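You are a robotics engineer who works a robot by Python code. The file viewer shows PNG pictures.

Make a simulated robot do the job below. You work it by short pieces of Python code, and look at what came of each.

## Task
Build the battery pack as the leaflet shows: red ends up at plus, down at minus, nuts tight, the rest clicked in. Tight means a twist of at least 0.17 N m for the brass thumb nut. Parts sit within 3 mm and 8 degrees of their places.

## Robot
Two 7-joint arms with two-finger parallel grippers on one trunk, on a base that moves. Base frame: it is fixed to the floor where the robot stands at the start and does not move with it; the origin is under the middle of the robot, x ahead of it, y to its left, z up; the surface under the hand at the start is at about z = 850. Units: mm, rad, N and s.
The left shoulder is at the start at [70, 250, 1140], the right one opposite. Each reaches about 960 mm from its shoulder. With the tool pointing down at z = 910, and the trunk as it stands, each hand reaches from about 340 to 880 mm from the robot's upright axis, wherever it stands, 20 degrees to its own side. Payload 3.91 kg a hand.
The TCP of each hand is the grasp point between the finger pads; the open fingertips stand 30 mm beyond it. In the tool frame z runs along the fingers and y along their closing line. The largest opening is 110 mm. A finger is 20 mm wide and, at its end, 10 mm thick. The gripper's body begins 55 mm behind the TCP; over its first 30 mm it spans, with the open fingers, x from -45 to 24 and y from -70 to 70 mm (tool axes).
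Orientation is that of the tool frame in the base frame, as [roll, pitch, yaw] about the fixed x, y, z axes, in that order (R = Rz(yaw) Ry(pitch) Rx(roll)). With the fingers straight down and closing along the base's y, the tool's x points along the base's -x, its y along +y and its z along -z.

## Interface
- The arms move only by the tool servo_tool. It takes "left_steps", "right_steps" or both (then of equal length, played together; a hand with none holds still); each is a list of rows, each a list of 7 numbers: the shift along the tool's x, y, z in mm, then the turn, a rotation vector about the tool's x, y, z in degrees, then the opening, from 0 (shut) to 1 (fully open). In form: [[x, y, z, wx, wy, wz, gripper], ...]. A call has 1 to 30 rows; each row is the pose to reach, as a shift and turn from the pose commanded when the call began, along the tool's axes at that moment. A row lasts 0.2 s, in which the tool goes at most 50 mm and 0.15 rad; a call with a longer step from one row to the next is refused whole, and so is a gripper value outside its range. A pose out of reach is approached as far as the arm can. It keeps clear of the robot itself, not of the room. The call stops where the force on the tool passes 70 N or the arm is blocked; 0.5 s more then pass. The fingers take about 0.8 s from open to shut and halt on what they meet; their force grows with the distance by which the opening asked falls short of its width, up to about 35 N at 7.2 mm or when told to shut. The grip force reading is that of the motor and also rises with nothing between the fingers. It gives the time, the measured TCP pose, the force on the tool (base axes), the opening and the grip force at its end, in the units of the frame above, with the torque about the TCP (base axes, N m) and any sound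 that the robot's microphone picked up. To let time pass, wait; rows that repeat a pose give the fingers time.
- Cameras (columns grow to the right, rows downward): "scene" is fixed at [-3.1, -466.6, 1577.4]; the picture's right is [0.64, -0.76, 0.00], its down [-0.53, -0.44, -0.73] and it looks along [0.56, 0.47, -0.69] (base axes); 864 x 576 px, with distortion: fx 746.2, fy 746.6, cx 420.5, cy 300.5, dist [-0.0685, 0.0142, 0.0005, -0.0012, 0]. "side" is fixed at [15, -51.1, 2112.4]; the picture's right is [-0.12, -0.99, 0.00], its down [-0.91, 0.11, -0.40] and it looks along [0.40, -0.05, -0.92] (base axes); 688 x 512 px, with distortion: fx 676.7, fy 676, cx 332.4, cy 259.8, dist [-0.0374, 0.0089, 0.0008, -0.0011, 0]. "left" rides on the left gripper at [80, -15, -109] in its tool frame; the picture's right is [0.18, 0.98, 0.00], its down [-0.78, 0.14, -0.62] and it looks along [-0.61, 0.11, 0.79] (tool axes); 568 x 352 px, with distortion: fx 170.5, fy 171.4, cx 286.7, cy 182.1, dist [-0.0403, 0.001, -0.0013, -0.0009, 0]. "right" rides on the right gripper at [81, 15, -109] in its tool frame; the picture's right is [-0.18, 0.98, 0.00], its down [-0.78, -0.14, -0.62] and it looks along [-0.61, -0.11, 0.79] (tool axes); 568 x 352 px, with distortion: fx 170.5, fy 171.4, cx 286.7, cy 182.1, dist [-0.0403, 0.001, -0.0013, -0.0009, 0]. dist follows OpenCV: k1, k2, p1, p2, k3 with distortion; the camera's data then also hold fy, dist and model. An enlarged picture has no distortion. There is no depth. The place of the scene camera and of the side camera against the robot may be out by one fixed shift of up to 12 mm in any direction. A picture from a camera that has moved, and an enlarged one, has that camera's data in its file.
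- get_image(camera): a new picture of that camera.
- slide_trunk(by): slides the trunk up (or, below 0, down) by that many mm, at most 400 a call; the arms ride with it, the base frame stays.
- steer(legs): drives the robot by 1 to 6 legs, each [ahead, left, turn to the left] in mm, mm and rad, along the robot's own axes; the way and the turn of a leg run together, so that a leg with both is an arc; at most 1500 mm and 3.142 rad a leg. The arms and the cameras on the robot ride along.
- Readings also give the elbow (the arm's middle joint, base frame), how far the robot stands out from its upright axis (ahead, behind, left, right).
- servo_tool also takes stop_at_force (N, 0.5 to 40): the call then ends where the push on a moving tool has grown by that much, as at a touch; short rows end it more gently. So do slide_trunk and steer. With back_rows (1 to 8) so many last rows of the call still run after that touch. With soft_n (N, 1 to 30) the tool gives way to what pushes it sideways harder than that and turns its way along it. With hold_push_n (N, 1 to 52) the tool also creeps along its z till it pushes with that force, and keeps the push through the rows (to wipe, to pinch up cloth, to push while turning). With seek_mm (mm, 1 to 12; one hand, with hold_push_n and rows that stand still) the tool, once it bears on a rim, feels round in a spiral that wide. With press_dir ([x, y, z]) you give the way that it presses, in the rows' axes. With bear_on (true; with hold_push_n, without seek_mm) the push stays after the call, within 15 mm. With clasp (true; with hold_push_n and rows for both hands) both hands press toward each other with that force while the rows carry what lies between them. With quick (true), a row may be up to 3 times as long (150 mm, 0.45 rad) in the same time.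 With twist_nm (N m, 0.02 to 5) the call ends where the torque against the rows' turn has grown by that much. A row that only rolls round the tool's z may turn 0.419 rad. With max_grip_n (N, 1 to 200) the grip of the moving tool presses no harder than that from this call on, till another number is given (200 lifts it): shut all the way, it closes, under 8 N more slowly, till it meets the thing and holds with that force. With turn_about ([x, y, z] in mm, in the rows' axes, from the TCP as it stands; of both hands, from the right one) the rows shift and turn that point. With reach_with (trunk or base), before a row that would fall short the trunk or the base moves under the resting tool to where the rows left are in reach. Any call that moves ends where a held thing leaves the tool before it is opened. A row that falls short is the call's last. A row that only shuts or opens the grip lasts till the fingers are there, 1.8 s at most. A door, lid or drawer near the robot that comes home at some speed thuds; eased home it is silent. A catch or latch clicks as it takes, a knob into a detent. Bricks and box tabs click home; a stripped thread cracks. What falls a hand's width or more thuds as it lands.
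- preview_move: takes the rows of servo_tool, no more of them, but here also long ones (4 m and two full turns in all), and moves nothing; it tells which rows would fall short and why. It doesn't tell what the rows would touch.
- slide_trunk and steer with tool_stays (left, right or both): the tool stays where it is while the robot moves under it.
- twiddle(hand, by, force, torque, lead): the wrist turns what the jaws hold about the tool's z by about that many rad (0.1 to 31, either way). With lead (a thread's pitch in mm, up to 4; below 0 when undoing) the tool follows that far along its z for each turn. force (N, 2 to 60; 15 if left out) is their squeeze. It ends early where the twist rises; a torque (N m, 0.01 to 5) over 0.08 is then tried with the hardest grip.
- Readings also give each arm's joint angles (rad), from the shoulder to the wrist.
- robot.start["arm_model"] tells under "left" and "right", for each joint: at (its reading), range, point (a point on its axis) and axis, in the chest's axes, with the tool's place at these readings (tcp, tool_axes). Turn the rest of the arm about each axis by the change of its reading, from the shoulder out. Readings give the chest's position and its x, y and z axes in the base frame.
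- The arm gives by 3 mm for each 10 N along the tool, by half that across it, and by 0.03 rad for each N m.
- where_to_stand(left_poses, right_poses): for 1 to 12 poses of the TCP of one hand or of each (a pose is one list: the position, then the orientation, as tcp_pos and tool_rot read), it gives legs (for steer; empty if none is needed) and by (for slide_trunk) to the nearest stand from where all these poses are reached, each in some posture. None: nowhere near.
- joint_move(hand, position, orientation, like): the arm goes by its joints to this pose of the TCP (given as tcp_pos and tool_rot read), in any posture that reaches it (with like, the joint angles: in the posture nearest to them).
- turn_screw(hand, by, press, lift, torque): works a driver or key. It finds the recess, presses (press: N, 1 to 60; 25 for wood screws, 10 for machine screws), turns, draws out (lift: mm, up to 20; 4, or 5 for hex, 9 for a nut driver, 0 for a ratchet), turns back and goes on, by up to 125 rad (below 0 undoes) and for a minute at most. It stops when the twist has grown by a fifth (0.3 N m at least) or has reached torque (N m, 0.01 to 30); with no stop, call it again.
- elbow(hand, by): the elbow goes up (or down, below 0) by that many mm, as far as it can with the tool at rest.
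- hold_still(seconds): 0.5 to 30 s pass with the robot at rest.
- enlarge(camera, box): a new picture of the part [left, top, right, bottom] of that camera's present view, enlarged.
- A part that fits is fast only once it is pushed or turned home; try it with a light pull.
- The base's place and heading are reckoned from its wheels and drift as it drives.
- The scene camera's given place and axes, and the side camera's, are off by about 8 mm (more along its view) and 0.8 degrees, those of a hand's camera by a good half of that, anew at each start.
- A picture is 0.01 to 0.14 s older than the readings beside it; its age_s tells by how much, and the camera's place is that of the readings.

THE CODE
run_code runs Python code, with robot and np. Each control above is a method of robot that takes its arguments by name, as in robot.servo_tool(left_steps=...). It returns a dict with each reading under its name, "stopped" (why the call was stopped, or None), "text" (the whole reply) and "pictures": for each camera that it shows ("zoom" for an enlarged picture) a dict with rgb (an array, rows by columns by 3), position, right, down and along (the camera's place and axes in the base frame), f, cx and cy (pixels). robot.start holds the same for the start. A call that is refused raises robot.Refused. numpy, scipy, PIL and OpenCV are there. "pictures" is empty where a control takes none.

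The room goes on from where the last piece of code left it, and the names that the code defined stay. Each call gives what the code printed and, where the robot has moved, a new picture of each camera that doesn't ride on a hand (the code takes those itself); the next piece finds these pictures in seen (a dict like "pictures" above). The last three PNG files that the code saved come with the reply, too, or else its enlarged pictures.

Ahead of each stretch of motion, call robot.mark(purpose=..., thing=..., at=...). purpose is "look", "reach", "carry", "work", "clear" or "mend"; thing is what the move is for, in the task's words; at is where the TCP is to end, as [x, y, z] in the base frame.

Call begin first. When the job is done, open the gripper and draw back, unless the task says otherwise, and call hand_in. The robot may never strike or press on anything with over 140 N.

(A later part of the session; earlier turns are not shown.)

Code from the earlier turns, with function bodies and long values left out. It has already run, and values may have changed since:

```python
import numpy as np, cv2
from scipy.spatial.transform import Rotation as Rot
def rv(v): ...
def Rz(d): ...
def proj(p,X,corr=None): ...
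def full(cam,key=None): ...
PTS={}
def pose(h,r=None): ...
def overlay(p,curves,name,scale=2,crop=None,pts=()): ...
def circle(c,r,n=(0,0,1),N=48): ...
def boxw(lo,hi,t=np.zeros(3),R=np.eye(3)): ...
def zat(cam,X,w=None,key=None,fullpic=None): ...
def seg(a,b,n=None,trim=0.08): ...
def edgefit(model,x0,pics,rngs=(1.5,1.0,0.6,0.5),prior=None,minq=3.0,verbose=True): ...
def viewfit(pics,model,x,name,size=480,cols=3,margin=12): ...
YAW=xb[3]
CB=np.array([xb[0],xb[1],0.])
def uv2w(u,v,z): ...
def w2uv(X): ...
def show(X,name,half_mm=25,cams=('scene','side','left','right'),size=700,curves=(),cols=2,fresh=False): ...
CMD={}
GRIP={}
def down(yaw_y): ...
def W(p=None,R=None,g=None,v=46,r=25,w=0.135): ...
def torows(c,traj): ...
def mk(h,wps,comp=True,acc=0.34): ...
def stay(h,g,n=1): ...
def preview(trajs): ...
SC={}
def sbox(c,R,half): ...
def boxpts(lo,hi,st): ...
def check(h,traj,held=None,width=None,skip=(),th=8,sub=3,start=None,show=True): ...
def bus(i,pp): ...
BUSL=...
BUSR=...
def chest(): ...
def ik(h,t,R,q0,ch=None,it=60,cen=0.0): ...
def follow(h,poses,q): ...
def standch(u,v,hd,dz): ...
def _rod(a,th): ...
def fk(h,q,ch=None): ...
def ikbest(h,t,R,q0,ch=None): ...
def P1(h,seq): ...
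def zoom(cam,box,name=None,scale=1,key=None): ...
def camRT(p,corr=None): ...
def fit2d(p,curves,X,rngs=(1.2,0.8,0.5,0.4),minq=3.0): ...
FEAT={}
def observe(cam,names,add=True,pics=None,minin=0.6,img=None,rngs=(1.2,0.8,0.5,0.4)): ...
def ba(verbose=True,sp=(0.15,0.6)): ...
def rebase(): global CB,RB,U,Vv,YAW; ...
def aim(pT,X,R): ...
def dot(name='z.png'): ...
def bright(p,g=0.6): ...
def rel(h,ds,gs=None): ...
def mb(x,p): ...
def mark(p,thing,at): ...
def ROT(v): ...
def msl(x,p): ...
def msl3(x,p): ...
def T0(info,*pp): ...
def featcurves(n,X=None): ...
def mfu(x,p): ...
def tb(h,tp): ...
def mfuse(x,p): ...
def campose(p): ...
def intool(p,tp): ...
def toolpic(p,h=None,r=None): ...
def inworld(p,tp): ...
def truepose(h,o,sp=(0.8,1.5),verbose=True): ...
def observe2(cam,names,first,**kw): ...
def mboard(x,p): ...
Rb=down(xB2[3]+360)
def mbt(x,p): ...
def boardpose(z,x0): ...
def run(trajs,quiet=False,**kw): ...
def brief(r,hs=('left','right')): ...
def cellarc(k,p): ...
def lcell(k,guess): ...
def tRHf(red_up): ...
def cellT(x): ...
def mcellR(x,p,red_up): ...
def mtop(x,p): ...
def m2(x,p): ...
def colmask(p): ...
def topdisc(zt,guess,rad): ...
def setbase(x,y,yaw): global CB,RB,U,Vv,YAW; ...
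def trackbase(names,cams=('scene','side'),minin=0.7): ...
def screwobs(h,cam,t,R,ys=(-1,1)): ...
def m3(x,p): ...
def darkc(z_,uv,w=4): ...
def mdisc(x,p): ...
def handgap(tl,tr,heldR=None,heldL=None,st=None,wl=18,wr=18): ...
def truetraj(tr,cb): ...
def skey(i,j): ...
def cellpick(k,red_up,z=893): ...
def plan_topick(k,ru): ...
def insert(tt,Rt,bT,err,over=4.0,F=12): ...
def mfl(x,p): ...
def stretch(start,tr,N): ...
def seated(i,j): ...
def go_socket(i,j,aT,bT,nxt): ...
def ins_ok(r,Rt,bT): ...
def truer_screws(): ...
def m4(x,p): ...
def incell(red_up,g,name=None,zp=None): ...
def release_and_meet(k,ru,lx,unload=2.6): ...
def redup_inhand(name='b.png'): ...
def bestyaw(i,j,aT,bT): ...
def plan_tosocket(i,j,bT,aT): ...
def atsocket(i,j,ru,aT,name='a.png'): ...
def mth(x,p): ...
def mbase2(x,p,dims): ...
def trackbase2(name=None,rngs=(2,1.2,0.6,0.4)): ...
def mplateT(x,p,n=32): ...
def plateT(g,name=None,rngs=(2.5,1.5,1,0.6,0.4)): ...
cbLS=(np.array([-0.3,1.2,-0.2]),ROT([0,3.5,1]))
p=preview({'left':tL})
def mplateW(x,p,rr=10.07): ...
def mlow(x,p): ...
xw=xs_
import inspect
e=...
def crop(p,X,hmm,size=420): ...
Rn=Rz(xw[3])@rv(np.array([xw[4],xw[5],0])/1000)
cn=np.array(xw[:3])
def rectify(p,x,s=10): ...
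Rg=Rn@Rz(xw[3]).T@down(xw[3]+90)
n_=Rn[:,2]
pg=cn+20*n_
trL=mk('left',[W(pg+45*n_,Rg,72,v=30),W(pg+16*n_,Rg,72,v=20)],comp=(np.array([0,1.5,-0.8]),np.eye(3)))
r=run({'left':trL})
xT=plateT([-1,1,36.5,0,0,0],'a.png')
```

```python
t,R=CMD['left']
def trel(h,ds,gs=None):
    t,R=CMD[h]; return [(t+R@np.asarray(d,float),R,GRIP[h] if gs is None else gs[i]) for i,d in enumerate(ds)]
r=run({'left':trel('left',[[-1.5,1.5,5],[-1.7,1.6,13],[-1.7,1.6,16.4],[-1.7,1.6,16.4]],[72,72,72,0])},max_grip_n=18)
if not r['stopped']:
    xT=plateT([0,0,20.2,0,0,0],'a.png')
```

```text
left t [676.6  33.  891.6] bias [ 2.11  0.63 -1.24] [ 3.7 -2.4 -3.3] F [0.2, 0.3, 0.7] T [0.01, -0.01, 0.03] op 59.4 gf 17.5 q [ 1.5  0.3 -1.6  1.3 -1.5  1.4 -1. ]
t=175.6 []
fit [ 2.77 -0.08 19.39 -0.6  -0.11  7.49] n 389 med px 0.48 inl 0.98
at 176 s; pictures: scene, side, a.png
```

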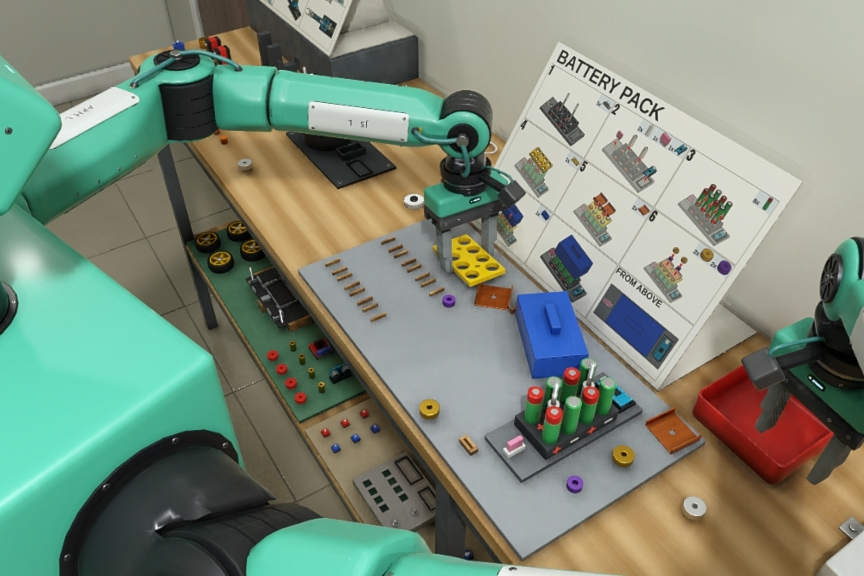

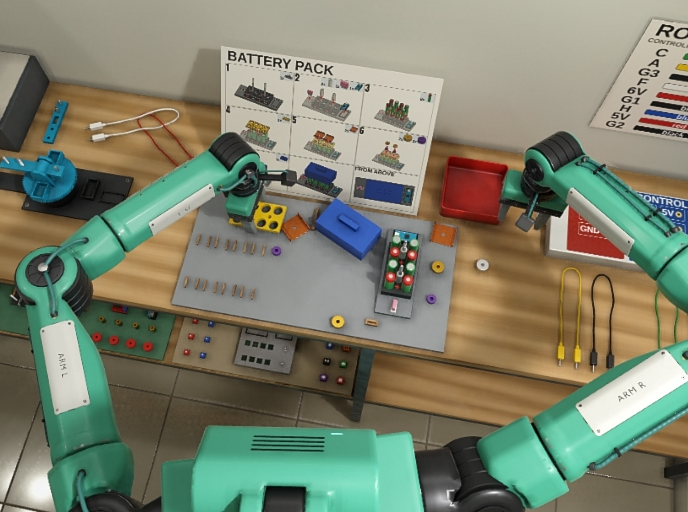

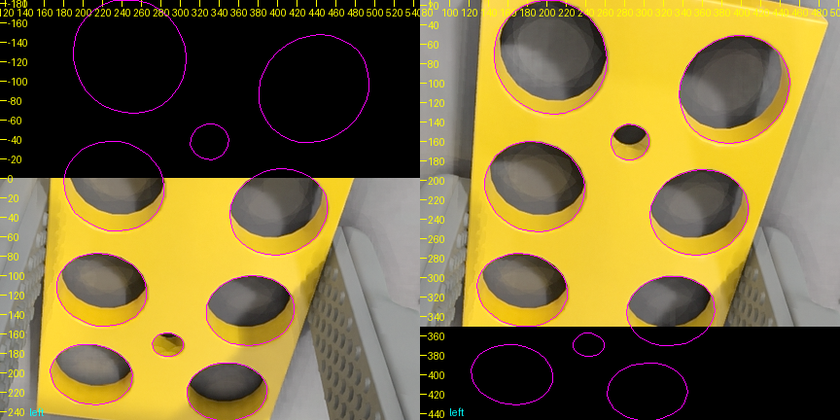

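```python
def RT(x): return Rz(x[3])@rv(np.array([x[4],x[5],0])/1000)
SC.pop('yellow',None)
RpT=RT(xT); Rh=down(YAW+90)@RpT.T
ph=aim(xT[:3],uv2w(0,0,969.5),Rh); print(ph)
t0,R0=CMD['left']
held=boxpts([-54,-30,0],[54,30,7],4)@RpT.T+xT[:3]
trL=mk('left',[W(t0+[0,0,40],R0,None,v=22,r=20),W(np.r_[t0[:2]*0.65+ph[:2]*0.35,1005],None,None,v=40,r=40),W(ph+[0,0,16],Rh,None,v=40,r=12),W(ph,Rh,None,v=14)],comp=cbLS)
print(len(trL)); print([ (np.round(t,0).tolist(),round(float(np.degrees(np.arctan2(R[1,1],R[0,1])))),round(float(g))) for t,R,g in trL])
check('left',trL,held=held,width=60)
print(robot.preview_move(left_steps=torows(CMD['left'],trL))['text']); dot()
```

```text
[ 516.87 -242.38  988.91]
19
[([675.0, 32.0, 900.0], 159, 0), ([674.0, 31.0, 921.0], 159, 0), ([669.0, 20.0, 941.0], 159, 0), ([654.0, -6.0, 961.0], 159, 0), ([637.0, -34.0, 982.0], 159, 0), ([620.0, -65.0, 999.0], 155, 0), ([607.0, -87.0, 1005.0], 147, 0), ([598.0, -104.0, 1005.0], 140, 0), ([589.0, -119.0, 1005.0], 132, 0), ([580.0, -135.0, 1005.0], 125, 0), ([571.0, -150.0, 1005.0], 117, 0), ([562.0, -166.0, 1005.0], 109, 0), ([553.0, -182.0, 1005.0], 102, 0), ([544.0, -197.0, 1005.0], 94, 0), ([535.0, -213.0, 1005.0], 86, 0), ([526.0, -228.0, 1005.0], 79, 0), ([520.0, -239.0, 1005.0], 74, 0), ([517.0, -244.0, 997.0], 71, 0), ([517.0, -244.0, 989.0], 71, 0)]
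clear left 19 rows: [((3.7, 0), ('held', 'mat')), ((4.2, 0), ('held', 'busL')), ((4.5, 0), ('fing', 'mat')), ((4.7, 18), ('held', 'stud1')), ((4.9, 18), ('held', 'stud2'))]
every row is in reach
at 176 s; pictures: scene, side, z.png
```

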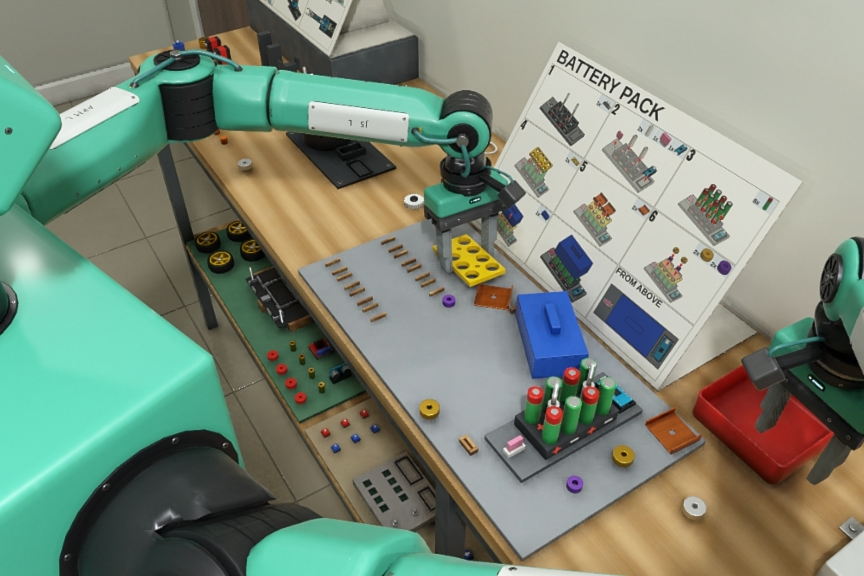

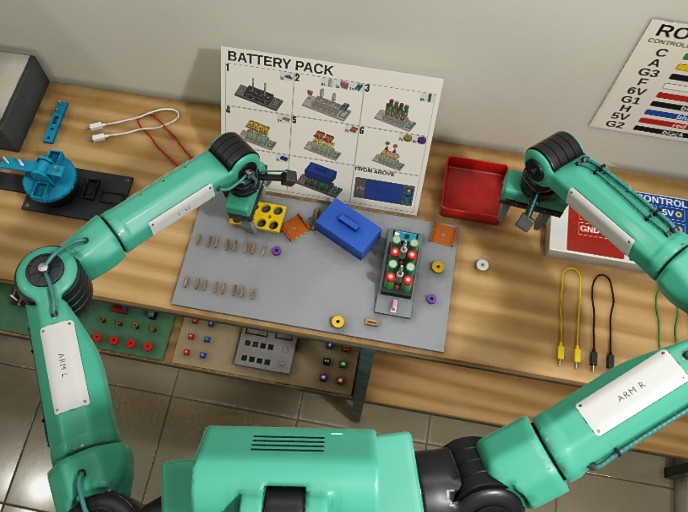

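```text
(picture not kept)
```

```python
def slerp(Ra,Rb,s): return rv(Rot.from_matrix(Rb@Ra.T).as_rotvec()*s)@Ra
trL=mk('left',[W(t0+[0,0,40],R0,None,v=22,r=20),W(np.r_[t0[:2]*0.62+ph[:2]*0.38,1005],slerp(R0,Rh,0.4),None,v=40,r=40),W(ph+[0,0,16],Rh,None,v=40,r=12),W(ph,Rh,None,v=14)],comp=cbLS)
print(len(trL)); check('left',trL,held=held,width=60)
mark('carry','yellow plate',ph)
r=run({'left':trL})
if not r['stopped']:
    xT2=plateT(xT,'a.png')
    g=[CB[0],CB[1],969.5,YAW,0,0]
    zs=[zat('scene',np.array(g[:3])-[0,0,15]),zat('side',np.array(g[:3])-[0,0,15])]
    xH=edgefit(mplateW,g,zs,rngs=(2.5,1.5,1,0.6,0.4),prior=[3,3,3,2,15,15]); viewfit(zs,mplateW,xH,'b.png',640,2,margin=60)
    print('uv',w2uv(xH[:3]),xH[3]-YAW)
```

```text
17
clear left 17 rows: [((3.5, 0), ('held', 'mat')), ((4.0, 0), ('held', 'busL')), ((4.3, 0), ('fing', 'mat')), ((4.7, 16), ('held', 'stud1')), ((4.9, 16), ('held', 'stud2'))]
left t [ 517.  -242.9  987.9] bias [-0.17  0.68 -1.21] [ 6.7 -3.5 -2.3] F [-0.3, 0.2, 0.1] T [-0.04, -0.02, 0.02] op 59.4 gf 17.3 q [ 1.7 -0.3 -1.6  1.2 -1.5  1.6 -2. ]
t=179.5 []
fit [ 2.84 -0.18 19.25 -0.62 -0.98  7.81] n 378 med px 0.5 inl 0.93
fit [ 514.82 -243.14  968.48  -18.07    7.97   -8.05] n 566 med px 0.43 inl 0.92
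uv [  0.92  -1.31 968.48] -0.21090209026844775
at 179 s; pictures: scene, side, a.png, b.png
```

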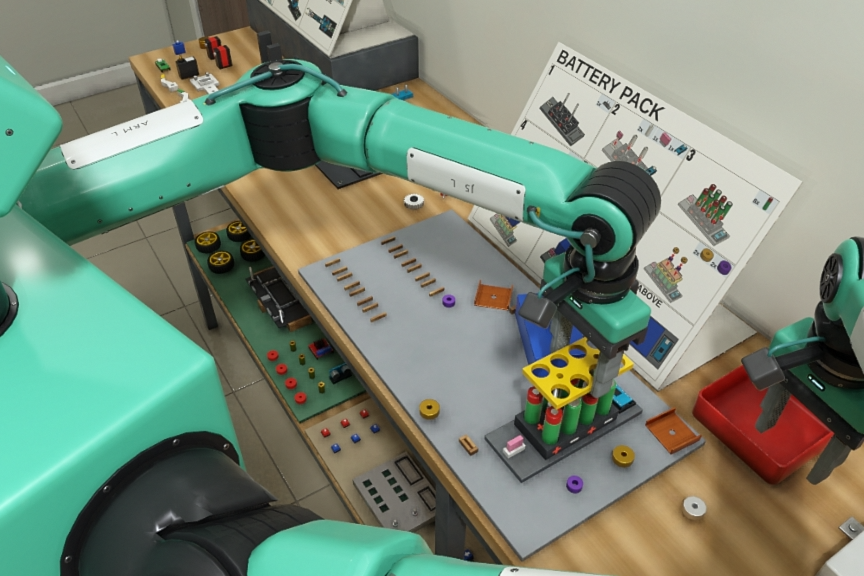

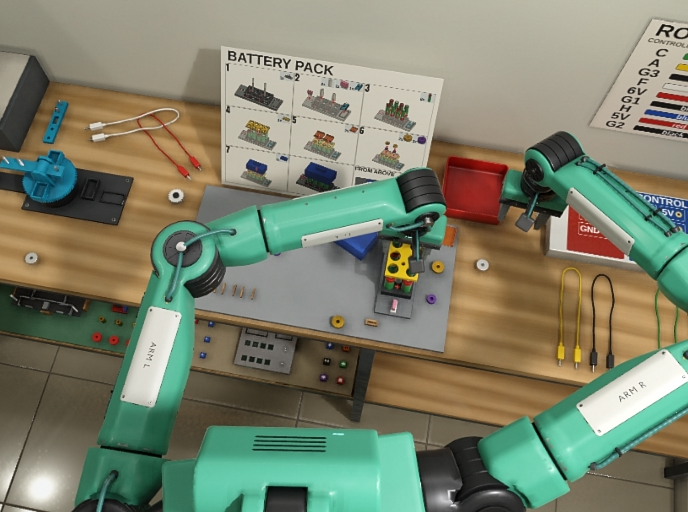

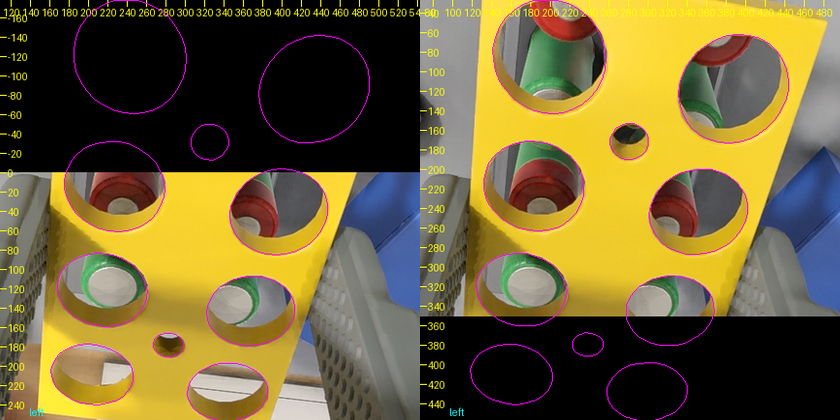

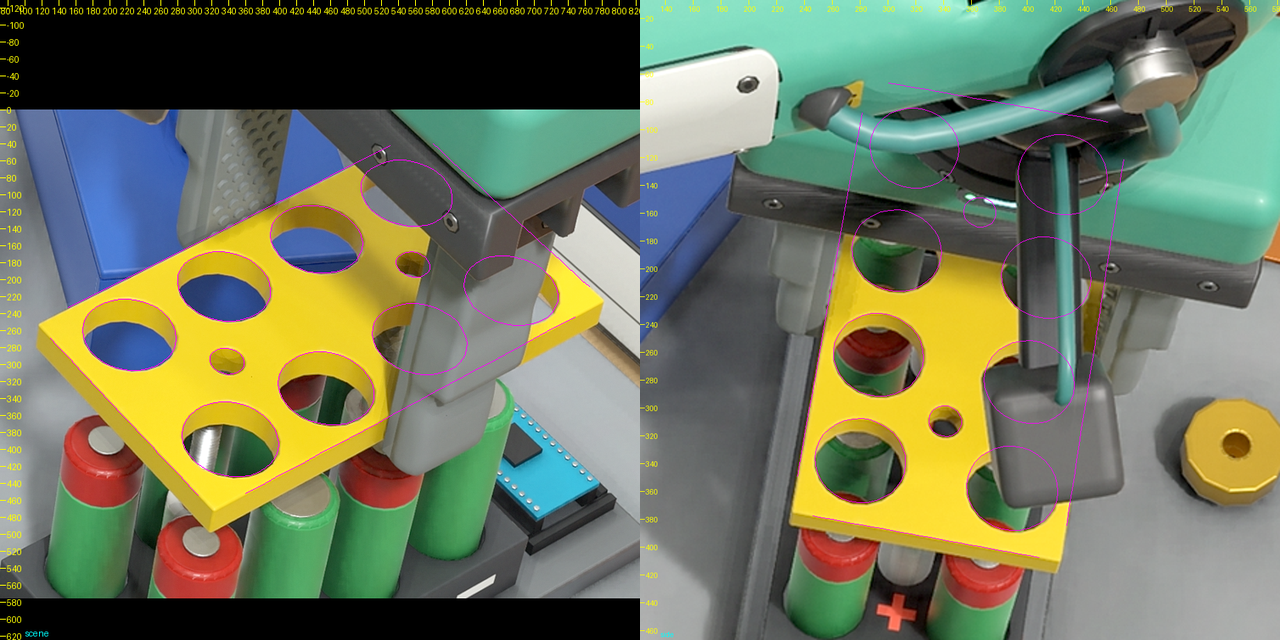

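```python
def plateW(g,name=None):
    zs=[zat('scene',np.array(g[:3])-[0,0,5]),zat('side',np.array(g[:3])-[0,0,5])]
    x=edgefit(mplateW,list(g),zs,rngs=(2.5,1.5,1,0.6,0.4),prior=[3,3,3,2,15,15])
    if name: viewfit(zs,mplateW,x,name,640,2,margin=60)
    print('uv',w2uv(x[:3]),'dyaw %.2f'%(x[3]-YAW)); return x
def corr(h,X,dR,dxy,dzs,gs=None):
    """rows: turn by dR about X, shift by dxy, then down by dzs"""
    t,R=CMD[h]; tn=np.asarray(X)+dR@(t-np.asarray(X))+np.r_[dxy[:2],0]
    return [(tn+[0,0,dz],dR@R,GRIP[h] if gs is None else gs[i]) for i,dz in enumerate(dzs)]
dR=Rz(YAW)@RT(xH).T
dxy=np.array(CB[:2])-xH[:2]; print(dxy)
mark('carry','yellow plate',ph-[0,0,42.5])
r=run({'left':corr('left',xH[:3],dR,dxy,[-1,-2.5])},stop_at_force=3)
xH=plateW([CB[0],CB[1],966,YAW,0,0]); dot()
```

```text
[-0.47  1.52]
left t [ 515.9 -241.9  985.2] bias [-1.01  0.04 -1.38] [ 5.5 -7.3 -5.1] F [0.5, -1.1, -1.2] T [-0.01, -0.02, 0.01] op 59.4 gf 17.4 q [ 1.7 -0.3 -1.6  1.2 -1.5  1.6 -2. ]
t=180.3 []
fit [ 514.14 -241.97  965.91  -18.06   -0.08   -1.13] n 583 med px 0.45 inl 0.92
uv [ -0.09  -0.39 965.91] dyaw -0.20
at 180 s; pictures: scene, side, z.png
```

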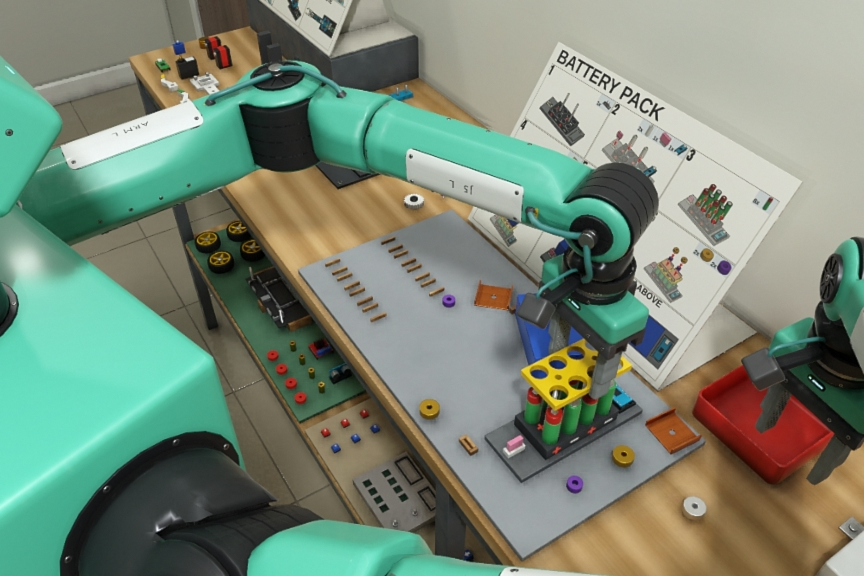

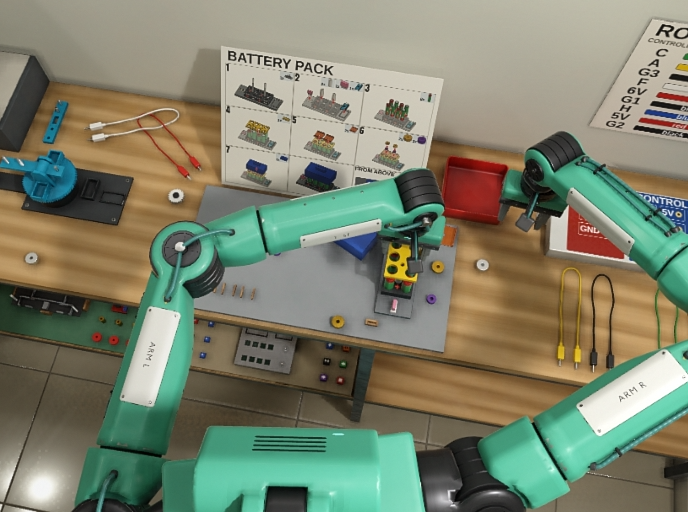

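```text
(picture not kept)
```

```python
dxy=(np.array(CB[:2])-xH[:2])*0.8
r=run({'left':corr('left',xH[:3],Rz(0.15),dxy,[-2,-5,-10,-15,-20,-24,-27,-30,-34,-37,-39,-41])},stop_at_force=4)
xH=plateW([CB[0],CB[1],pose('left')[0][2]-19.3,YAW,0,0],'b.png')
```

```text
left t [ 517.  -241.7  946.9] bias [-0.07 -0.04 -1.29] [ 5.4 -4.1  0.3] F [-0.1, -0.2, 0.3] T [0.01, 0.03, -0.01] op 59.4 gf 17.4 q [ 1.6 -0.3 -1.6  1.2 -1.5  1.5 -2. ]
t=183.4 ["stopped in row 12 (left hand): the force on the tool changed by as much as was asked; the commanded pose now lies on the row's line, as far along as the tool got"]
fit [ 515.3  -240.99  927.14  -17.55    0.89   -1.75] n 531 med px 0.57 inl 0.91
uv [  0.71   0.89 927.14] dyaw 0.31
at 183 s; pictures: scene, side, b.png
```

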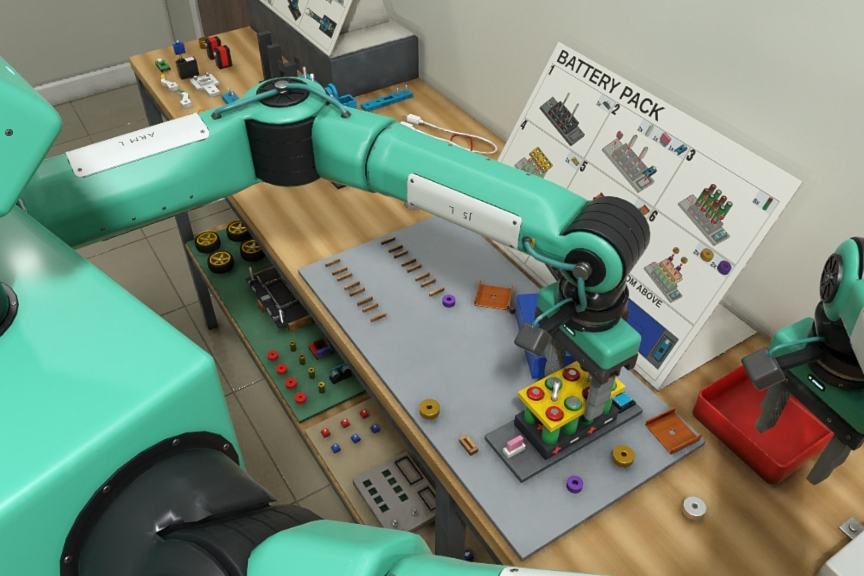

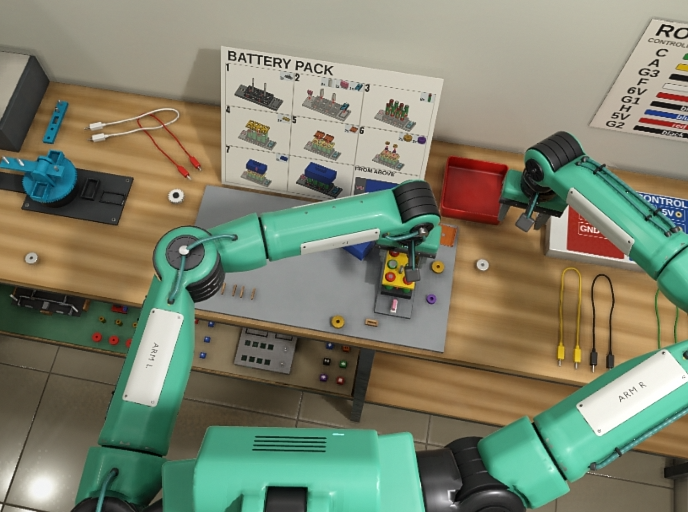

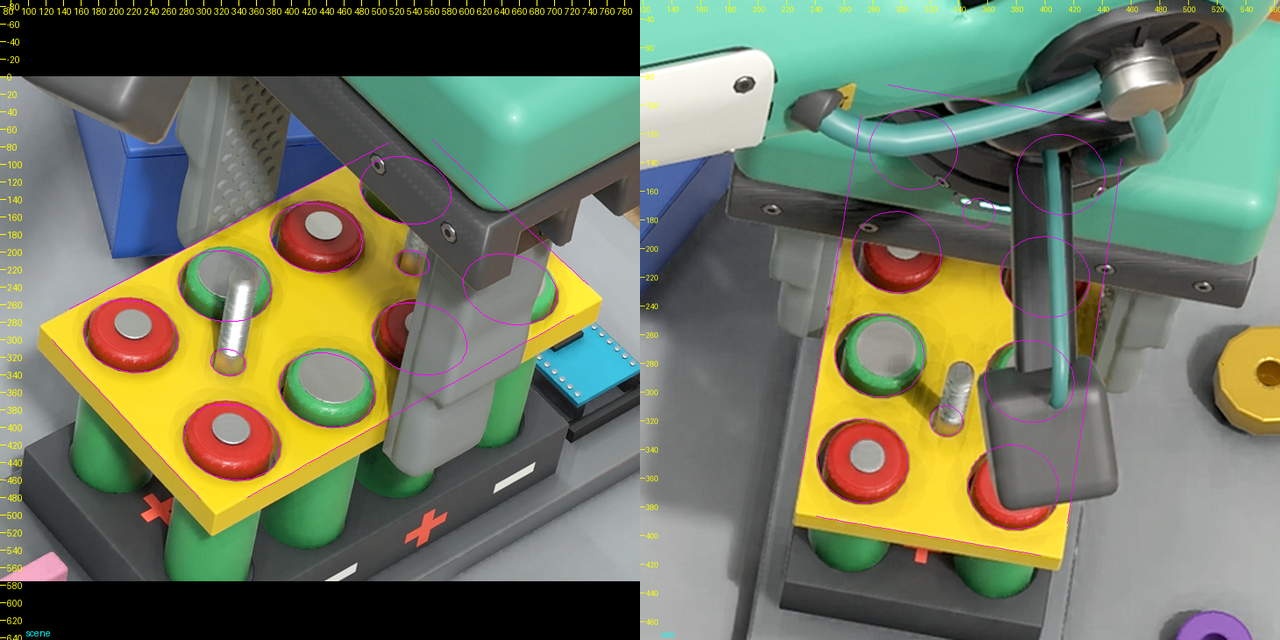

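```python
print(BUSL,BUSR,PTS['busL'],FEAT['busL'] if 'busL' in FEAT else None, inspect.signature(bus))
print(SC['busL'],SC['wood'],SC['cover'],SC['handle'])
i=show(PTS['busL'],'a.png',half_mm=48,cams=('scene','side'),fresh=True)
i=show(PTS['busR'],'b.png',half_mm=48,cams=('scene','side','right'),fresh=True,size=600)
```

```text
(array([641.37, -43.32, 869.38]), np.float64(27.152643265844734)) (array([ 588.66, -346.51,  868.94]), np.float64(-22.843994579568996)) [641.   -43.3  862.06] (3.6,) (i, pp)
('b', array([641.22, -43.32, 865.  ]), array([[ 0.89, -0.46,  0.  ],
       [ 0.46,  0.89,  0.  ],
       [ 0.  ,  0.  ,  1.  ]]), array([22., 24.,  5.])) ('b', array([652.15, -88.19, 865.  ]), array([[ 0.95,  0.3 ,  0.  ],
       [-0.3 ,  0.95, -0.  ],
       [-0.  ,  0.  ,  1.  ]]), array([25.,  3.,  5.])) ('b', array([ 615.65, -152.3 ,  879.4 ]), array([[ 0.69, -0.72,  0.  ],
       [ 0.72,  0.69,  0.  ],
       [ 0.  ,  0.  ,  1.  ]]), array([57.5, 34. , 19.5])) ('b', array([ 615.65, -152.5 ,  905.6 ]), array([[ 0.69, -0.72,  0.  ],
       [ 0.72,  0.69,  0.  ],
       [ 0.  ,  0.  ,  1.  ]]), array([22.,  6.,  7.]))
at 183 s; pictures: a.png, b.png
```

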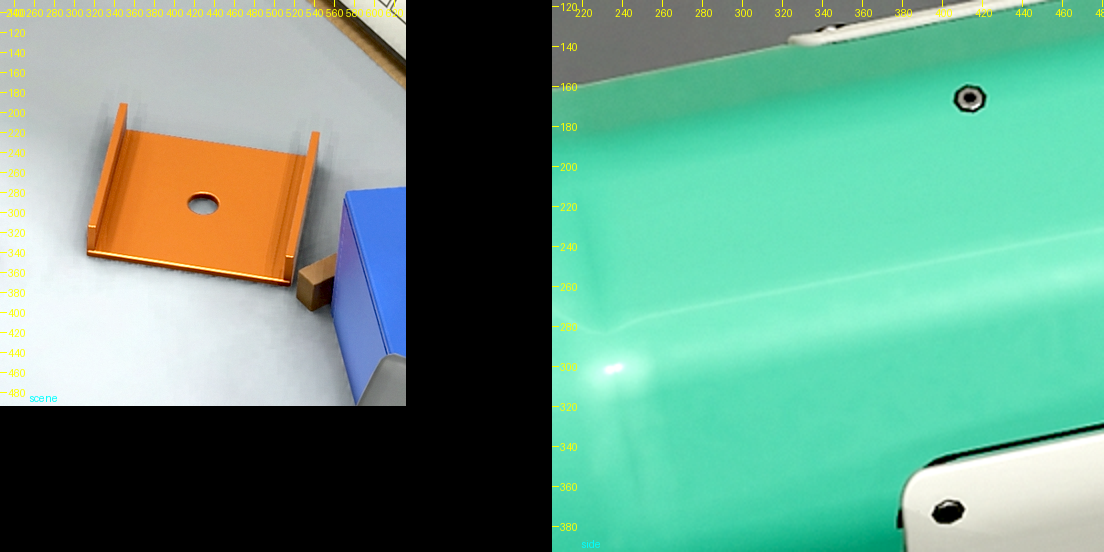

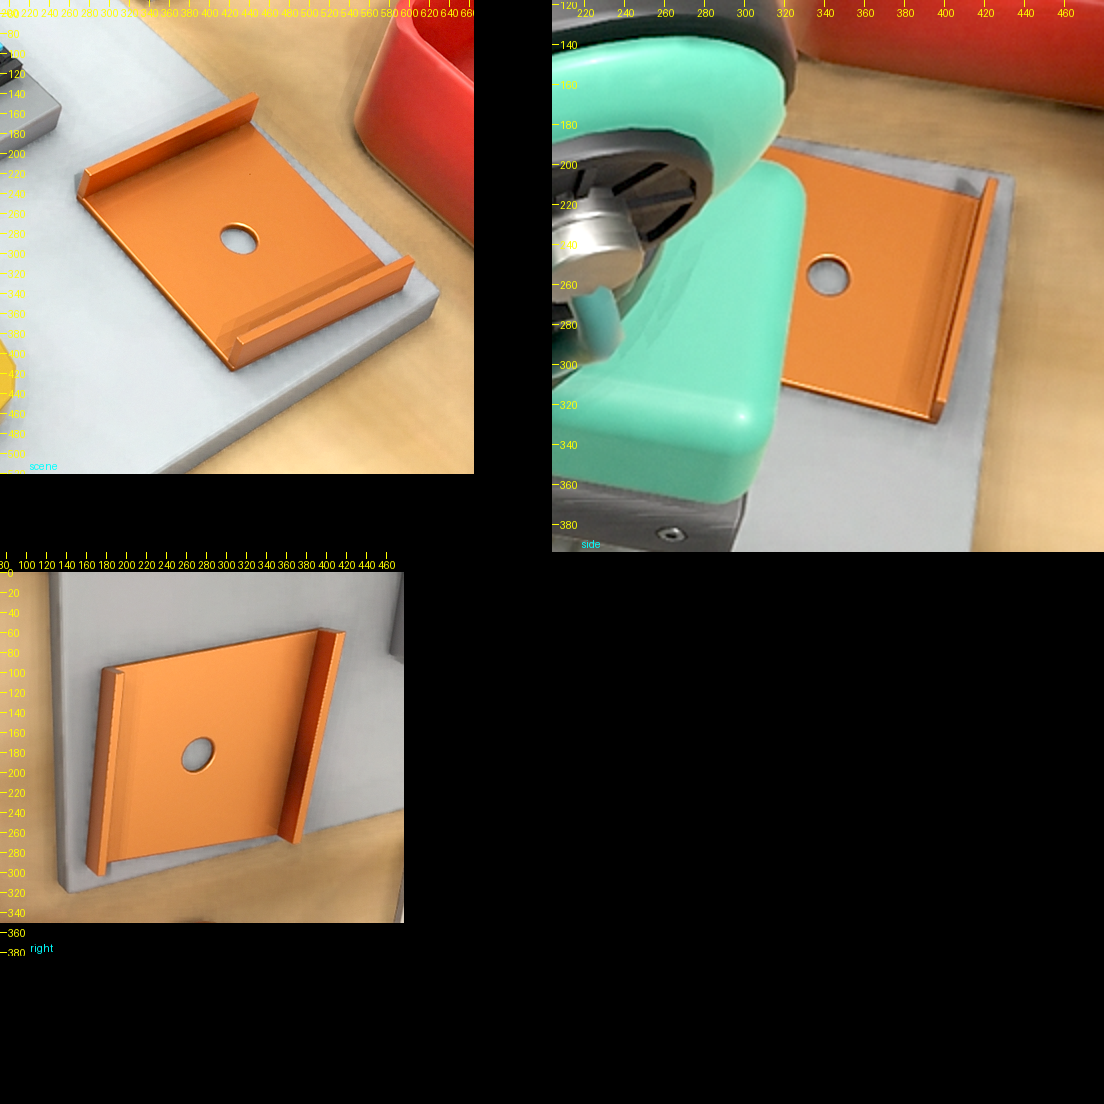

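```python
BW,BL,BH=24.0,22.0,7.4
def mbus(x,p,up=1,dims=None):
    """x: hole centre on the floor's top face, heading of the walls, tilts; up=-1 in a tool frame"""
    w,l,h=dims if dims is not None else (BW,BL,BH)
    c=np.array(x[:3]); R=RT(x); P=lambda a,b,z: c+R@[a,b,z*up]
    cv=[circle(c,3.65,R[:,2],N=24)]
    for s in(-1,1):
        cv+= [seg(P(-l,s*w,h),P(l,s*w,h),16),seg(P(-l,s*(w-2),h),P(l,s*(w-2),h),16),seg(P(s*l,-w+3,0),P(s*l,w-3,0),16)]
        for e in(-1,1): cv.append(seg(P(e*l,s*w,h),P(e*l,s*(w-2),h),3,0.25))
    return cv
zR=[zat('scene',PTS['busR']),zat('side',PTS['busR']),inworld(zat('right',PTS['busR']),truepose('right',observe2('right',['busR','nutR','spR','silver','bFR','bNR'],['busR','nutR'])))]
md=lambda x,p: mbus(x[:6],p,1,x[6:9])
xx=edgefit(md,[588.7,-346.5,862,-22.8,0,0,24,22,7.4],zR,rngs=(1.2,0.8,0.5,0.4),prior=[2,2,0.5,2,0.1,0.1,1,1,1]); viewfit(zR,md,xx,'a.png',520,3)
```

```text
Traceback (most recent call last):
  File "code106", line 11, in <module>
    zR=[zat('scene',PTS['busR']),zat('side',PTS['busR']),inworld(zat('right',PTS['busR']),truepose('right',observe2('right',['busR','nutR','spR','silver','bFR','bNR'],['busR','nutR'])))]
                                                                                                           ~~~~~~~~^^^^^^^^^^^^^^^^^^^^^^^^^^^^^^^^^^^^^^^^^^^^^^^^^^^^^^^^^^^^^^^^^^^^
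  File "code40", line 5, in featcurves
    return [circle(X,r,N=36) for r in FEAT[n]]
                                      ~~~~^^^
KeyError: 'silver'
at 183 s; pictures: 833_zoom.png, 834_zoom.png, 835_zoom.png
```

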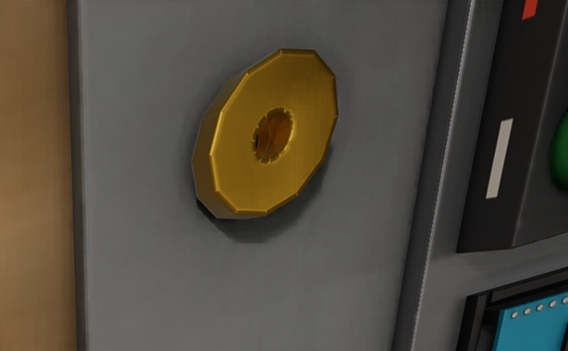

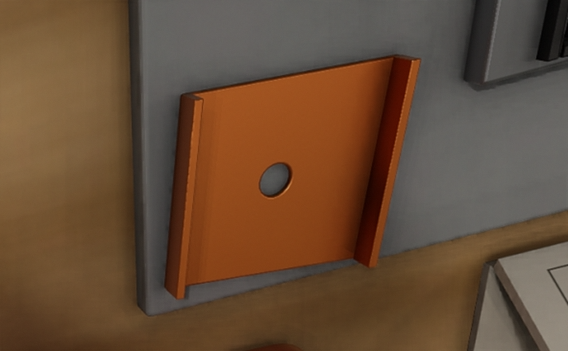

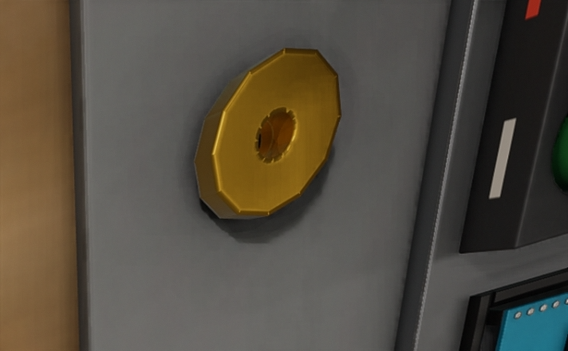

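```python
print(FEAT)
tpR=truepose('right',observe2('right',['busR','nutR','spR'],['busR','nutR']))
zR=[zat('scene',PTS['busR']),zat('side',PTS['busR']),inworld(zat('right',PTS['busR']),tpR)]
md=lambda x,p: mbus(x[:6],p,1,x[6:9])
xx=edgefit(md,[588.7,-346.5,862,-22.8,0,0,24,22,7.4],zR,rngs=(1.2,0.8,0.5,0.4),prior=[2,2,0.5,2,0.1,0.1,1,1,1]); viewfit(zR,md,xx,'a.png',520,3)
```

```text
{'sl1': (3.3, 6.5), 'sl2': (3.3, 6.5), 'spL': (3.4, 9), 'spR': (3.4, 9), 'nutL': (3.3, 12.1), 'nutR': (3.3, 12.1), 'stud1': (2.0,), 'stud2': (2.0,), 'busL': (3.6,), 'busR': (3.6,), 'k0r': (9.67,), 'k0l': (9.67,), 'k1r': (9.67,), 'k1l': (9.67,), 'k2r': (9.67,), 'k2l': (9.67,), 'k3r': (9.67,), 'k3l': (9.67,), 'y-39-17': (10.05,), 'y+39-17': (10.05,), 'y-39+17': (10.05,), 'y+39+17': (10.05,), 'holder': (13,), 'board': (24,)}
right used ['busR'] not ['nutR']
true right [ 548.23 -466.2  1003.65] -read [-0.07 -1.    0.25] -cmd [-1.77  3.8   3.65] [ 3.4 -1.1  4.3] rms px 0.01 1
fit [ 587.98 -345.93  861.64  -22.91    0.     -0.     24.06   21.86    7.95] n 360 med px 0.32 inl 0.94
at 183 s; pictures: a.png
```

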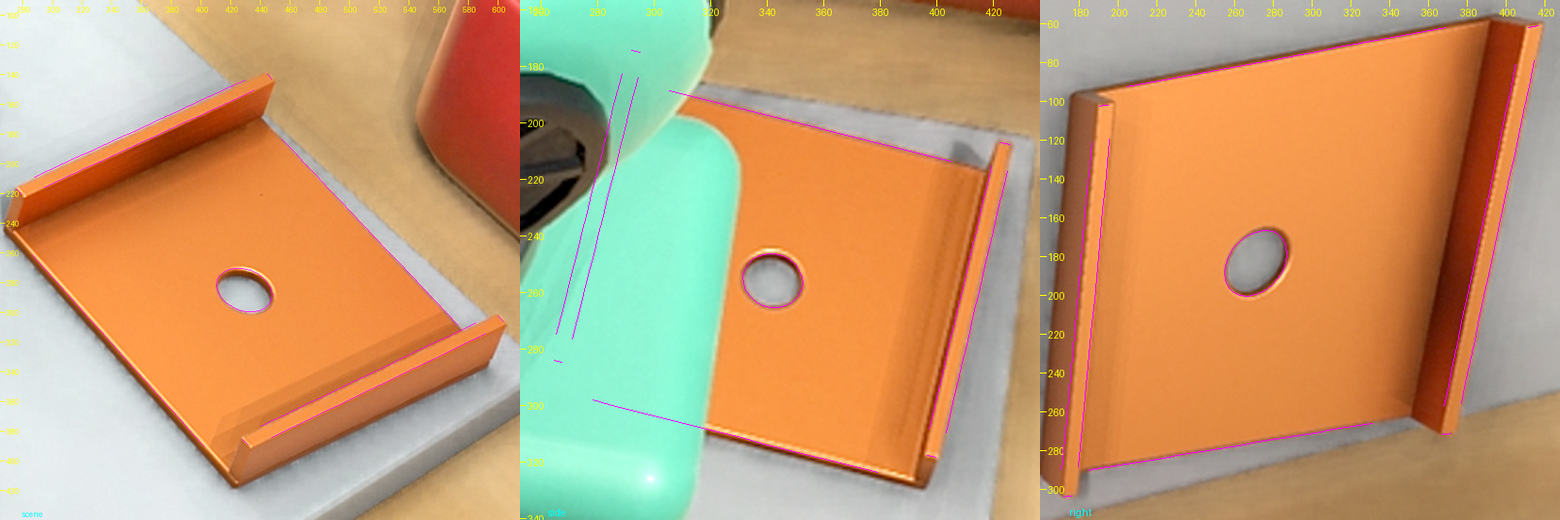

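```python
BH=8.0; xBR=np.array(xx[:6])
zL=[zat('scene',PTS['busL'])]
xBL=edgefit(mbus,[641,-43.3,861.9,27.15,0,0],zL,rngs=(1.2,0.8,0.5,0.4),prior=[2,2,0.05,2,0.1,0.1])
SC['yellow']=sbox(np.r_[xH[:2],923.5],Rz(xH[3]),[54,30,3.5])
# wooden bar, measured again
p=zL[0]; overlay(bright(p),[proj(p,c) for c in mbus(xBL,p)+boxw([-25,-3,-5],[25,3,5],SC['wood'][1],SC['wood'][2])+boxw([-57.5,-34,-19.5],[57.5,34,19.5],SC['cover'][1],SC['cover'][2])],'a.png',scale=2,crop=(280,150,760,520))
Rb=down(xBL[3]+90); e=Rz(xBL[3])[:,0]
for off in(0,3,5):
    pb=np.r_[xBL[:2],890.7]+off*e
    for g in(55,58): print(off,g,end=' '); check('left',[(pb,Rb,g)],start=(pb+[0,0,14],Rb,g),skip=('mat',))
```

```text
fit [640.76 -43.34 861.9   27.28   0.     0.  ] n 133 med px 0.14 inl 0.99
Traceback (most recent call last):
  File "code108", line 6, in <module>
    p=zL[0]; overlay(bright(p),[proj(p,c) for c in mbus(xBL,p)+boxw([-25,-3,-5],[25,3,5],SC['wood'][1],SC['wood'][2])+boxw([-57.5,-34,-19.5],[57.5,34,19.5],SC['cover'][1],SC['cover'][2])],'a.png',scale=2,crop=(280,150,760,520))
             ~~~~~~~^^^^^^^^^^^^^^^^^^^^^^^^^^^^^^^^^^^^^^^^^^^^^^^^^^^^^^^^^^^^^^^^^^^^^^^^^^^^^^^^^^^^^^^^^^^^^^^^^^^^^^^^^^^^^^^^^^^^^^^^^^^^^^^^^^^^^^^^^^^^^^^^^^^^^^^^^^^^^^^^^^^^^^^^^^^^^^^^^^^^^^^^^^^^^^^^^^^^^^^^^^^^^^^
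ValueError: operands could not be broadcast together with shapes (25,2) (3,)
at 183 s; pictures: 848_zoom.png
```

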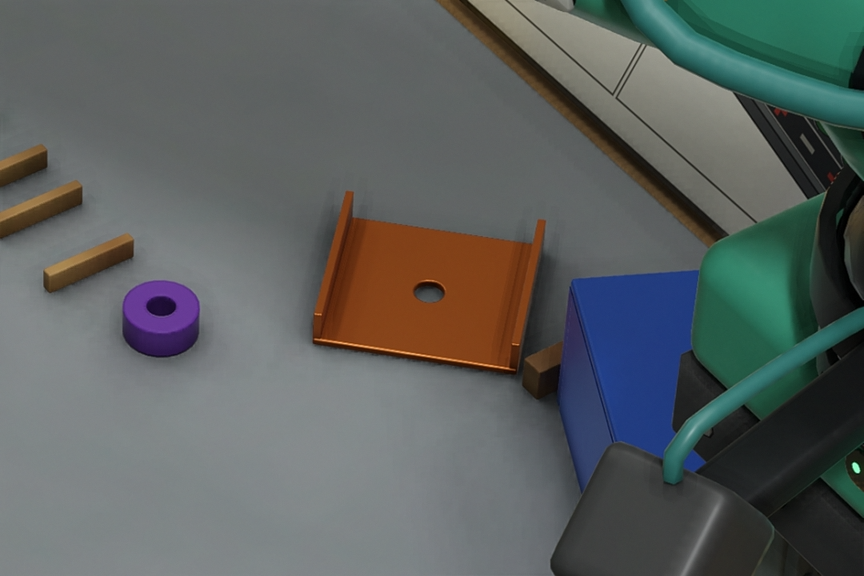

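```python
overlay(bright(p),mbus(xBL,p)+boxw([-25,-3,-5],[25,3,5],SC['wood'][1],SC['wood'][2])+boxw([-57.5,-34,-19.5],[57.5,34,19.5],SC['cover'][1],SC['cover'][2]),'a.png',scale=2,crop=(280,150,760,520))
Rb=down(xBL[3]+90); e=Rz(xBL[3])[:,0]
for off in(0,3,5):
    pb=np.r_[xBL[:2],890.7]+off*e
    for g in(55,58): print(off,g,end=' '); check('left',[(pb,Rb,g)],start=(pb+[0,0,14],Rb,g),skip=('mat',))
```

```text
0 55 clear left 1 rows: [((2.3, 0), ('fing', 'wood')), ((3.3, 0), ('fing', 'busL'))]
0 58 clear left 1 rows: [((1.3, 0), ('fing', 'wood')), ((4.8, 0), ('fing', 'busL'))]
3 55 clear left 1 rows: [((3.3, 0), ('fing', 'busL')), ((4.4, 0), ('fing', 'wood'))]
3 58 clear left 1 rows: [((3.4, 0), ('fing', 'wood')), ((4.8, 0), ('fing', 'busL'))]
5 55 clear left 1 rows: [((3.3, 0), ('fing', 'busL')), ((5.9, 0), ('fing', 'wood'))]
5 58 clear left 1 rows: [((4.8, 0), ('fing', 'busL')), ((4.8, 0), ('fing', 'wood'))]
at 183 s; pictures: a.png
```

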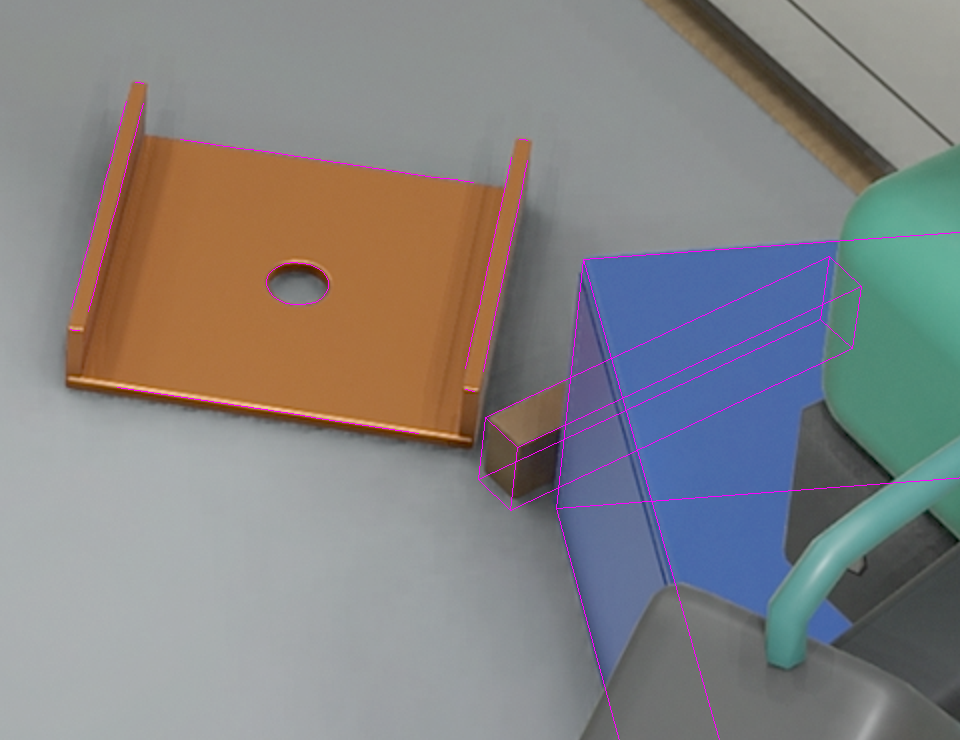

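```python
t0,R0=CMD['left']; pb=np.r_[xBL[:2],890.6]+4*e
cb=(np.array([0.3,1.5,-1.0]),np.eye(3))
tr0=stay('left',68,1)
GRIP0=GRIP['left']; GRIP['left']=68
trA=mk('left',[W(t0+[0,0,58],R0,68,v=30,r=14),W(pb+[0,0,75],Rb,56,v=46,r=35),W(pb+[0,0,14],Rb,56,v=26)],comp=cb)
GRIP['left']=GRIP0
print(len(trA),[(np.round(t,0).tolist(),round(float(g))) for t,R,g in trA])
check('left',trA,start=(t0,R0,68))
```

```text
12 [([517.0, -242.0, 956.0], 68), ([517.0, -242.0, 979.0], 68), ([521.0, -237.0, 1005.0], 68), ([540.0, -207.0, 1000.0], 66), ([561.0, -173.0, 993.0], 64), ([583.0, -139.0, 986.0], 62), ([604.0, -106.0, 979.0], 60), ([625.0, -72.0, 973.0], 58), ([640.0, -49.0, 960.0], 56), ([644.0, -43.0, 936.0], 56), ([644.0, -43.0, 913.0], 56), ([644.0, -43.0, 906.0], 56)]
clear left 12 rows: [((3.4, 0), ('fing', 'yellow')), ((6.3, 11), ('fing', 'busL')), ((6.5, 11), ('fing', 'wood')), ((7.2, 0), ('fing', 'c_k2r')), ((8.0, 1), ('fing', 'c_k2l'))]
at 183 s; pictures: none, as the robot has not moved
```

```python
mark('clear','yellow plate',t0+[0,0,55])
r=run({'left':tr0+trA[:2]},quiet=True) if False else None
mark('clear','yellow plate',t0); r=run({'left':tr0},quiet=True); print(r['stopped'],r['left_opening'])
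if r['left_opening']>64:
    mark('reach','bus bar',pb)
    r=run({'left':trA})
def busT(h,g,name=None,rngs=(3,2,1,0.6,0.4),prior=(4,4,4,3,10,10)):
    fp=full(h); t,R=campose(fp); z=[toolpic(zat(h,t+R@np.array(g[:3]),90,fullpic=fp))]
    m=lambda x,p: mbus(x,p,-1)
    x=edgefit(m,list(g),z,rngs=rngs,prior=list(prior))
    if name: viewfit(z,m,x,name,640,1,margin=30)
    return x
if not r['stopped']:
    t,R=pose('left'); g=np.r_[(xBL[:3]-t)@R,0,0,0]; print(g); xT=busT('left',g,'a.png')
```

```text
None 67.5
left t [641.5 -43.3 905.6] bias [-2.51 -0.3   0.  ] [ 2.8 -1.9 -3.5] F [0.2, -0.3, -0.1] T [0.01, -0.01, -0.03] op 56.8 gf 0.1 q [ 1.5  0.1 -1.6  1.3 -1.6  1.5 -1.5]
t=186.9 []
[ 0.81  0.24 43.69  0.    0.    0.  ]
fit [ 2.46  0.65 43.1  -0.28 -1.07 14.26] n 133 med px 0.25 inl 0.95
at 187 s; pictures: scene, side, a.png
```

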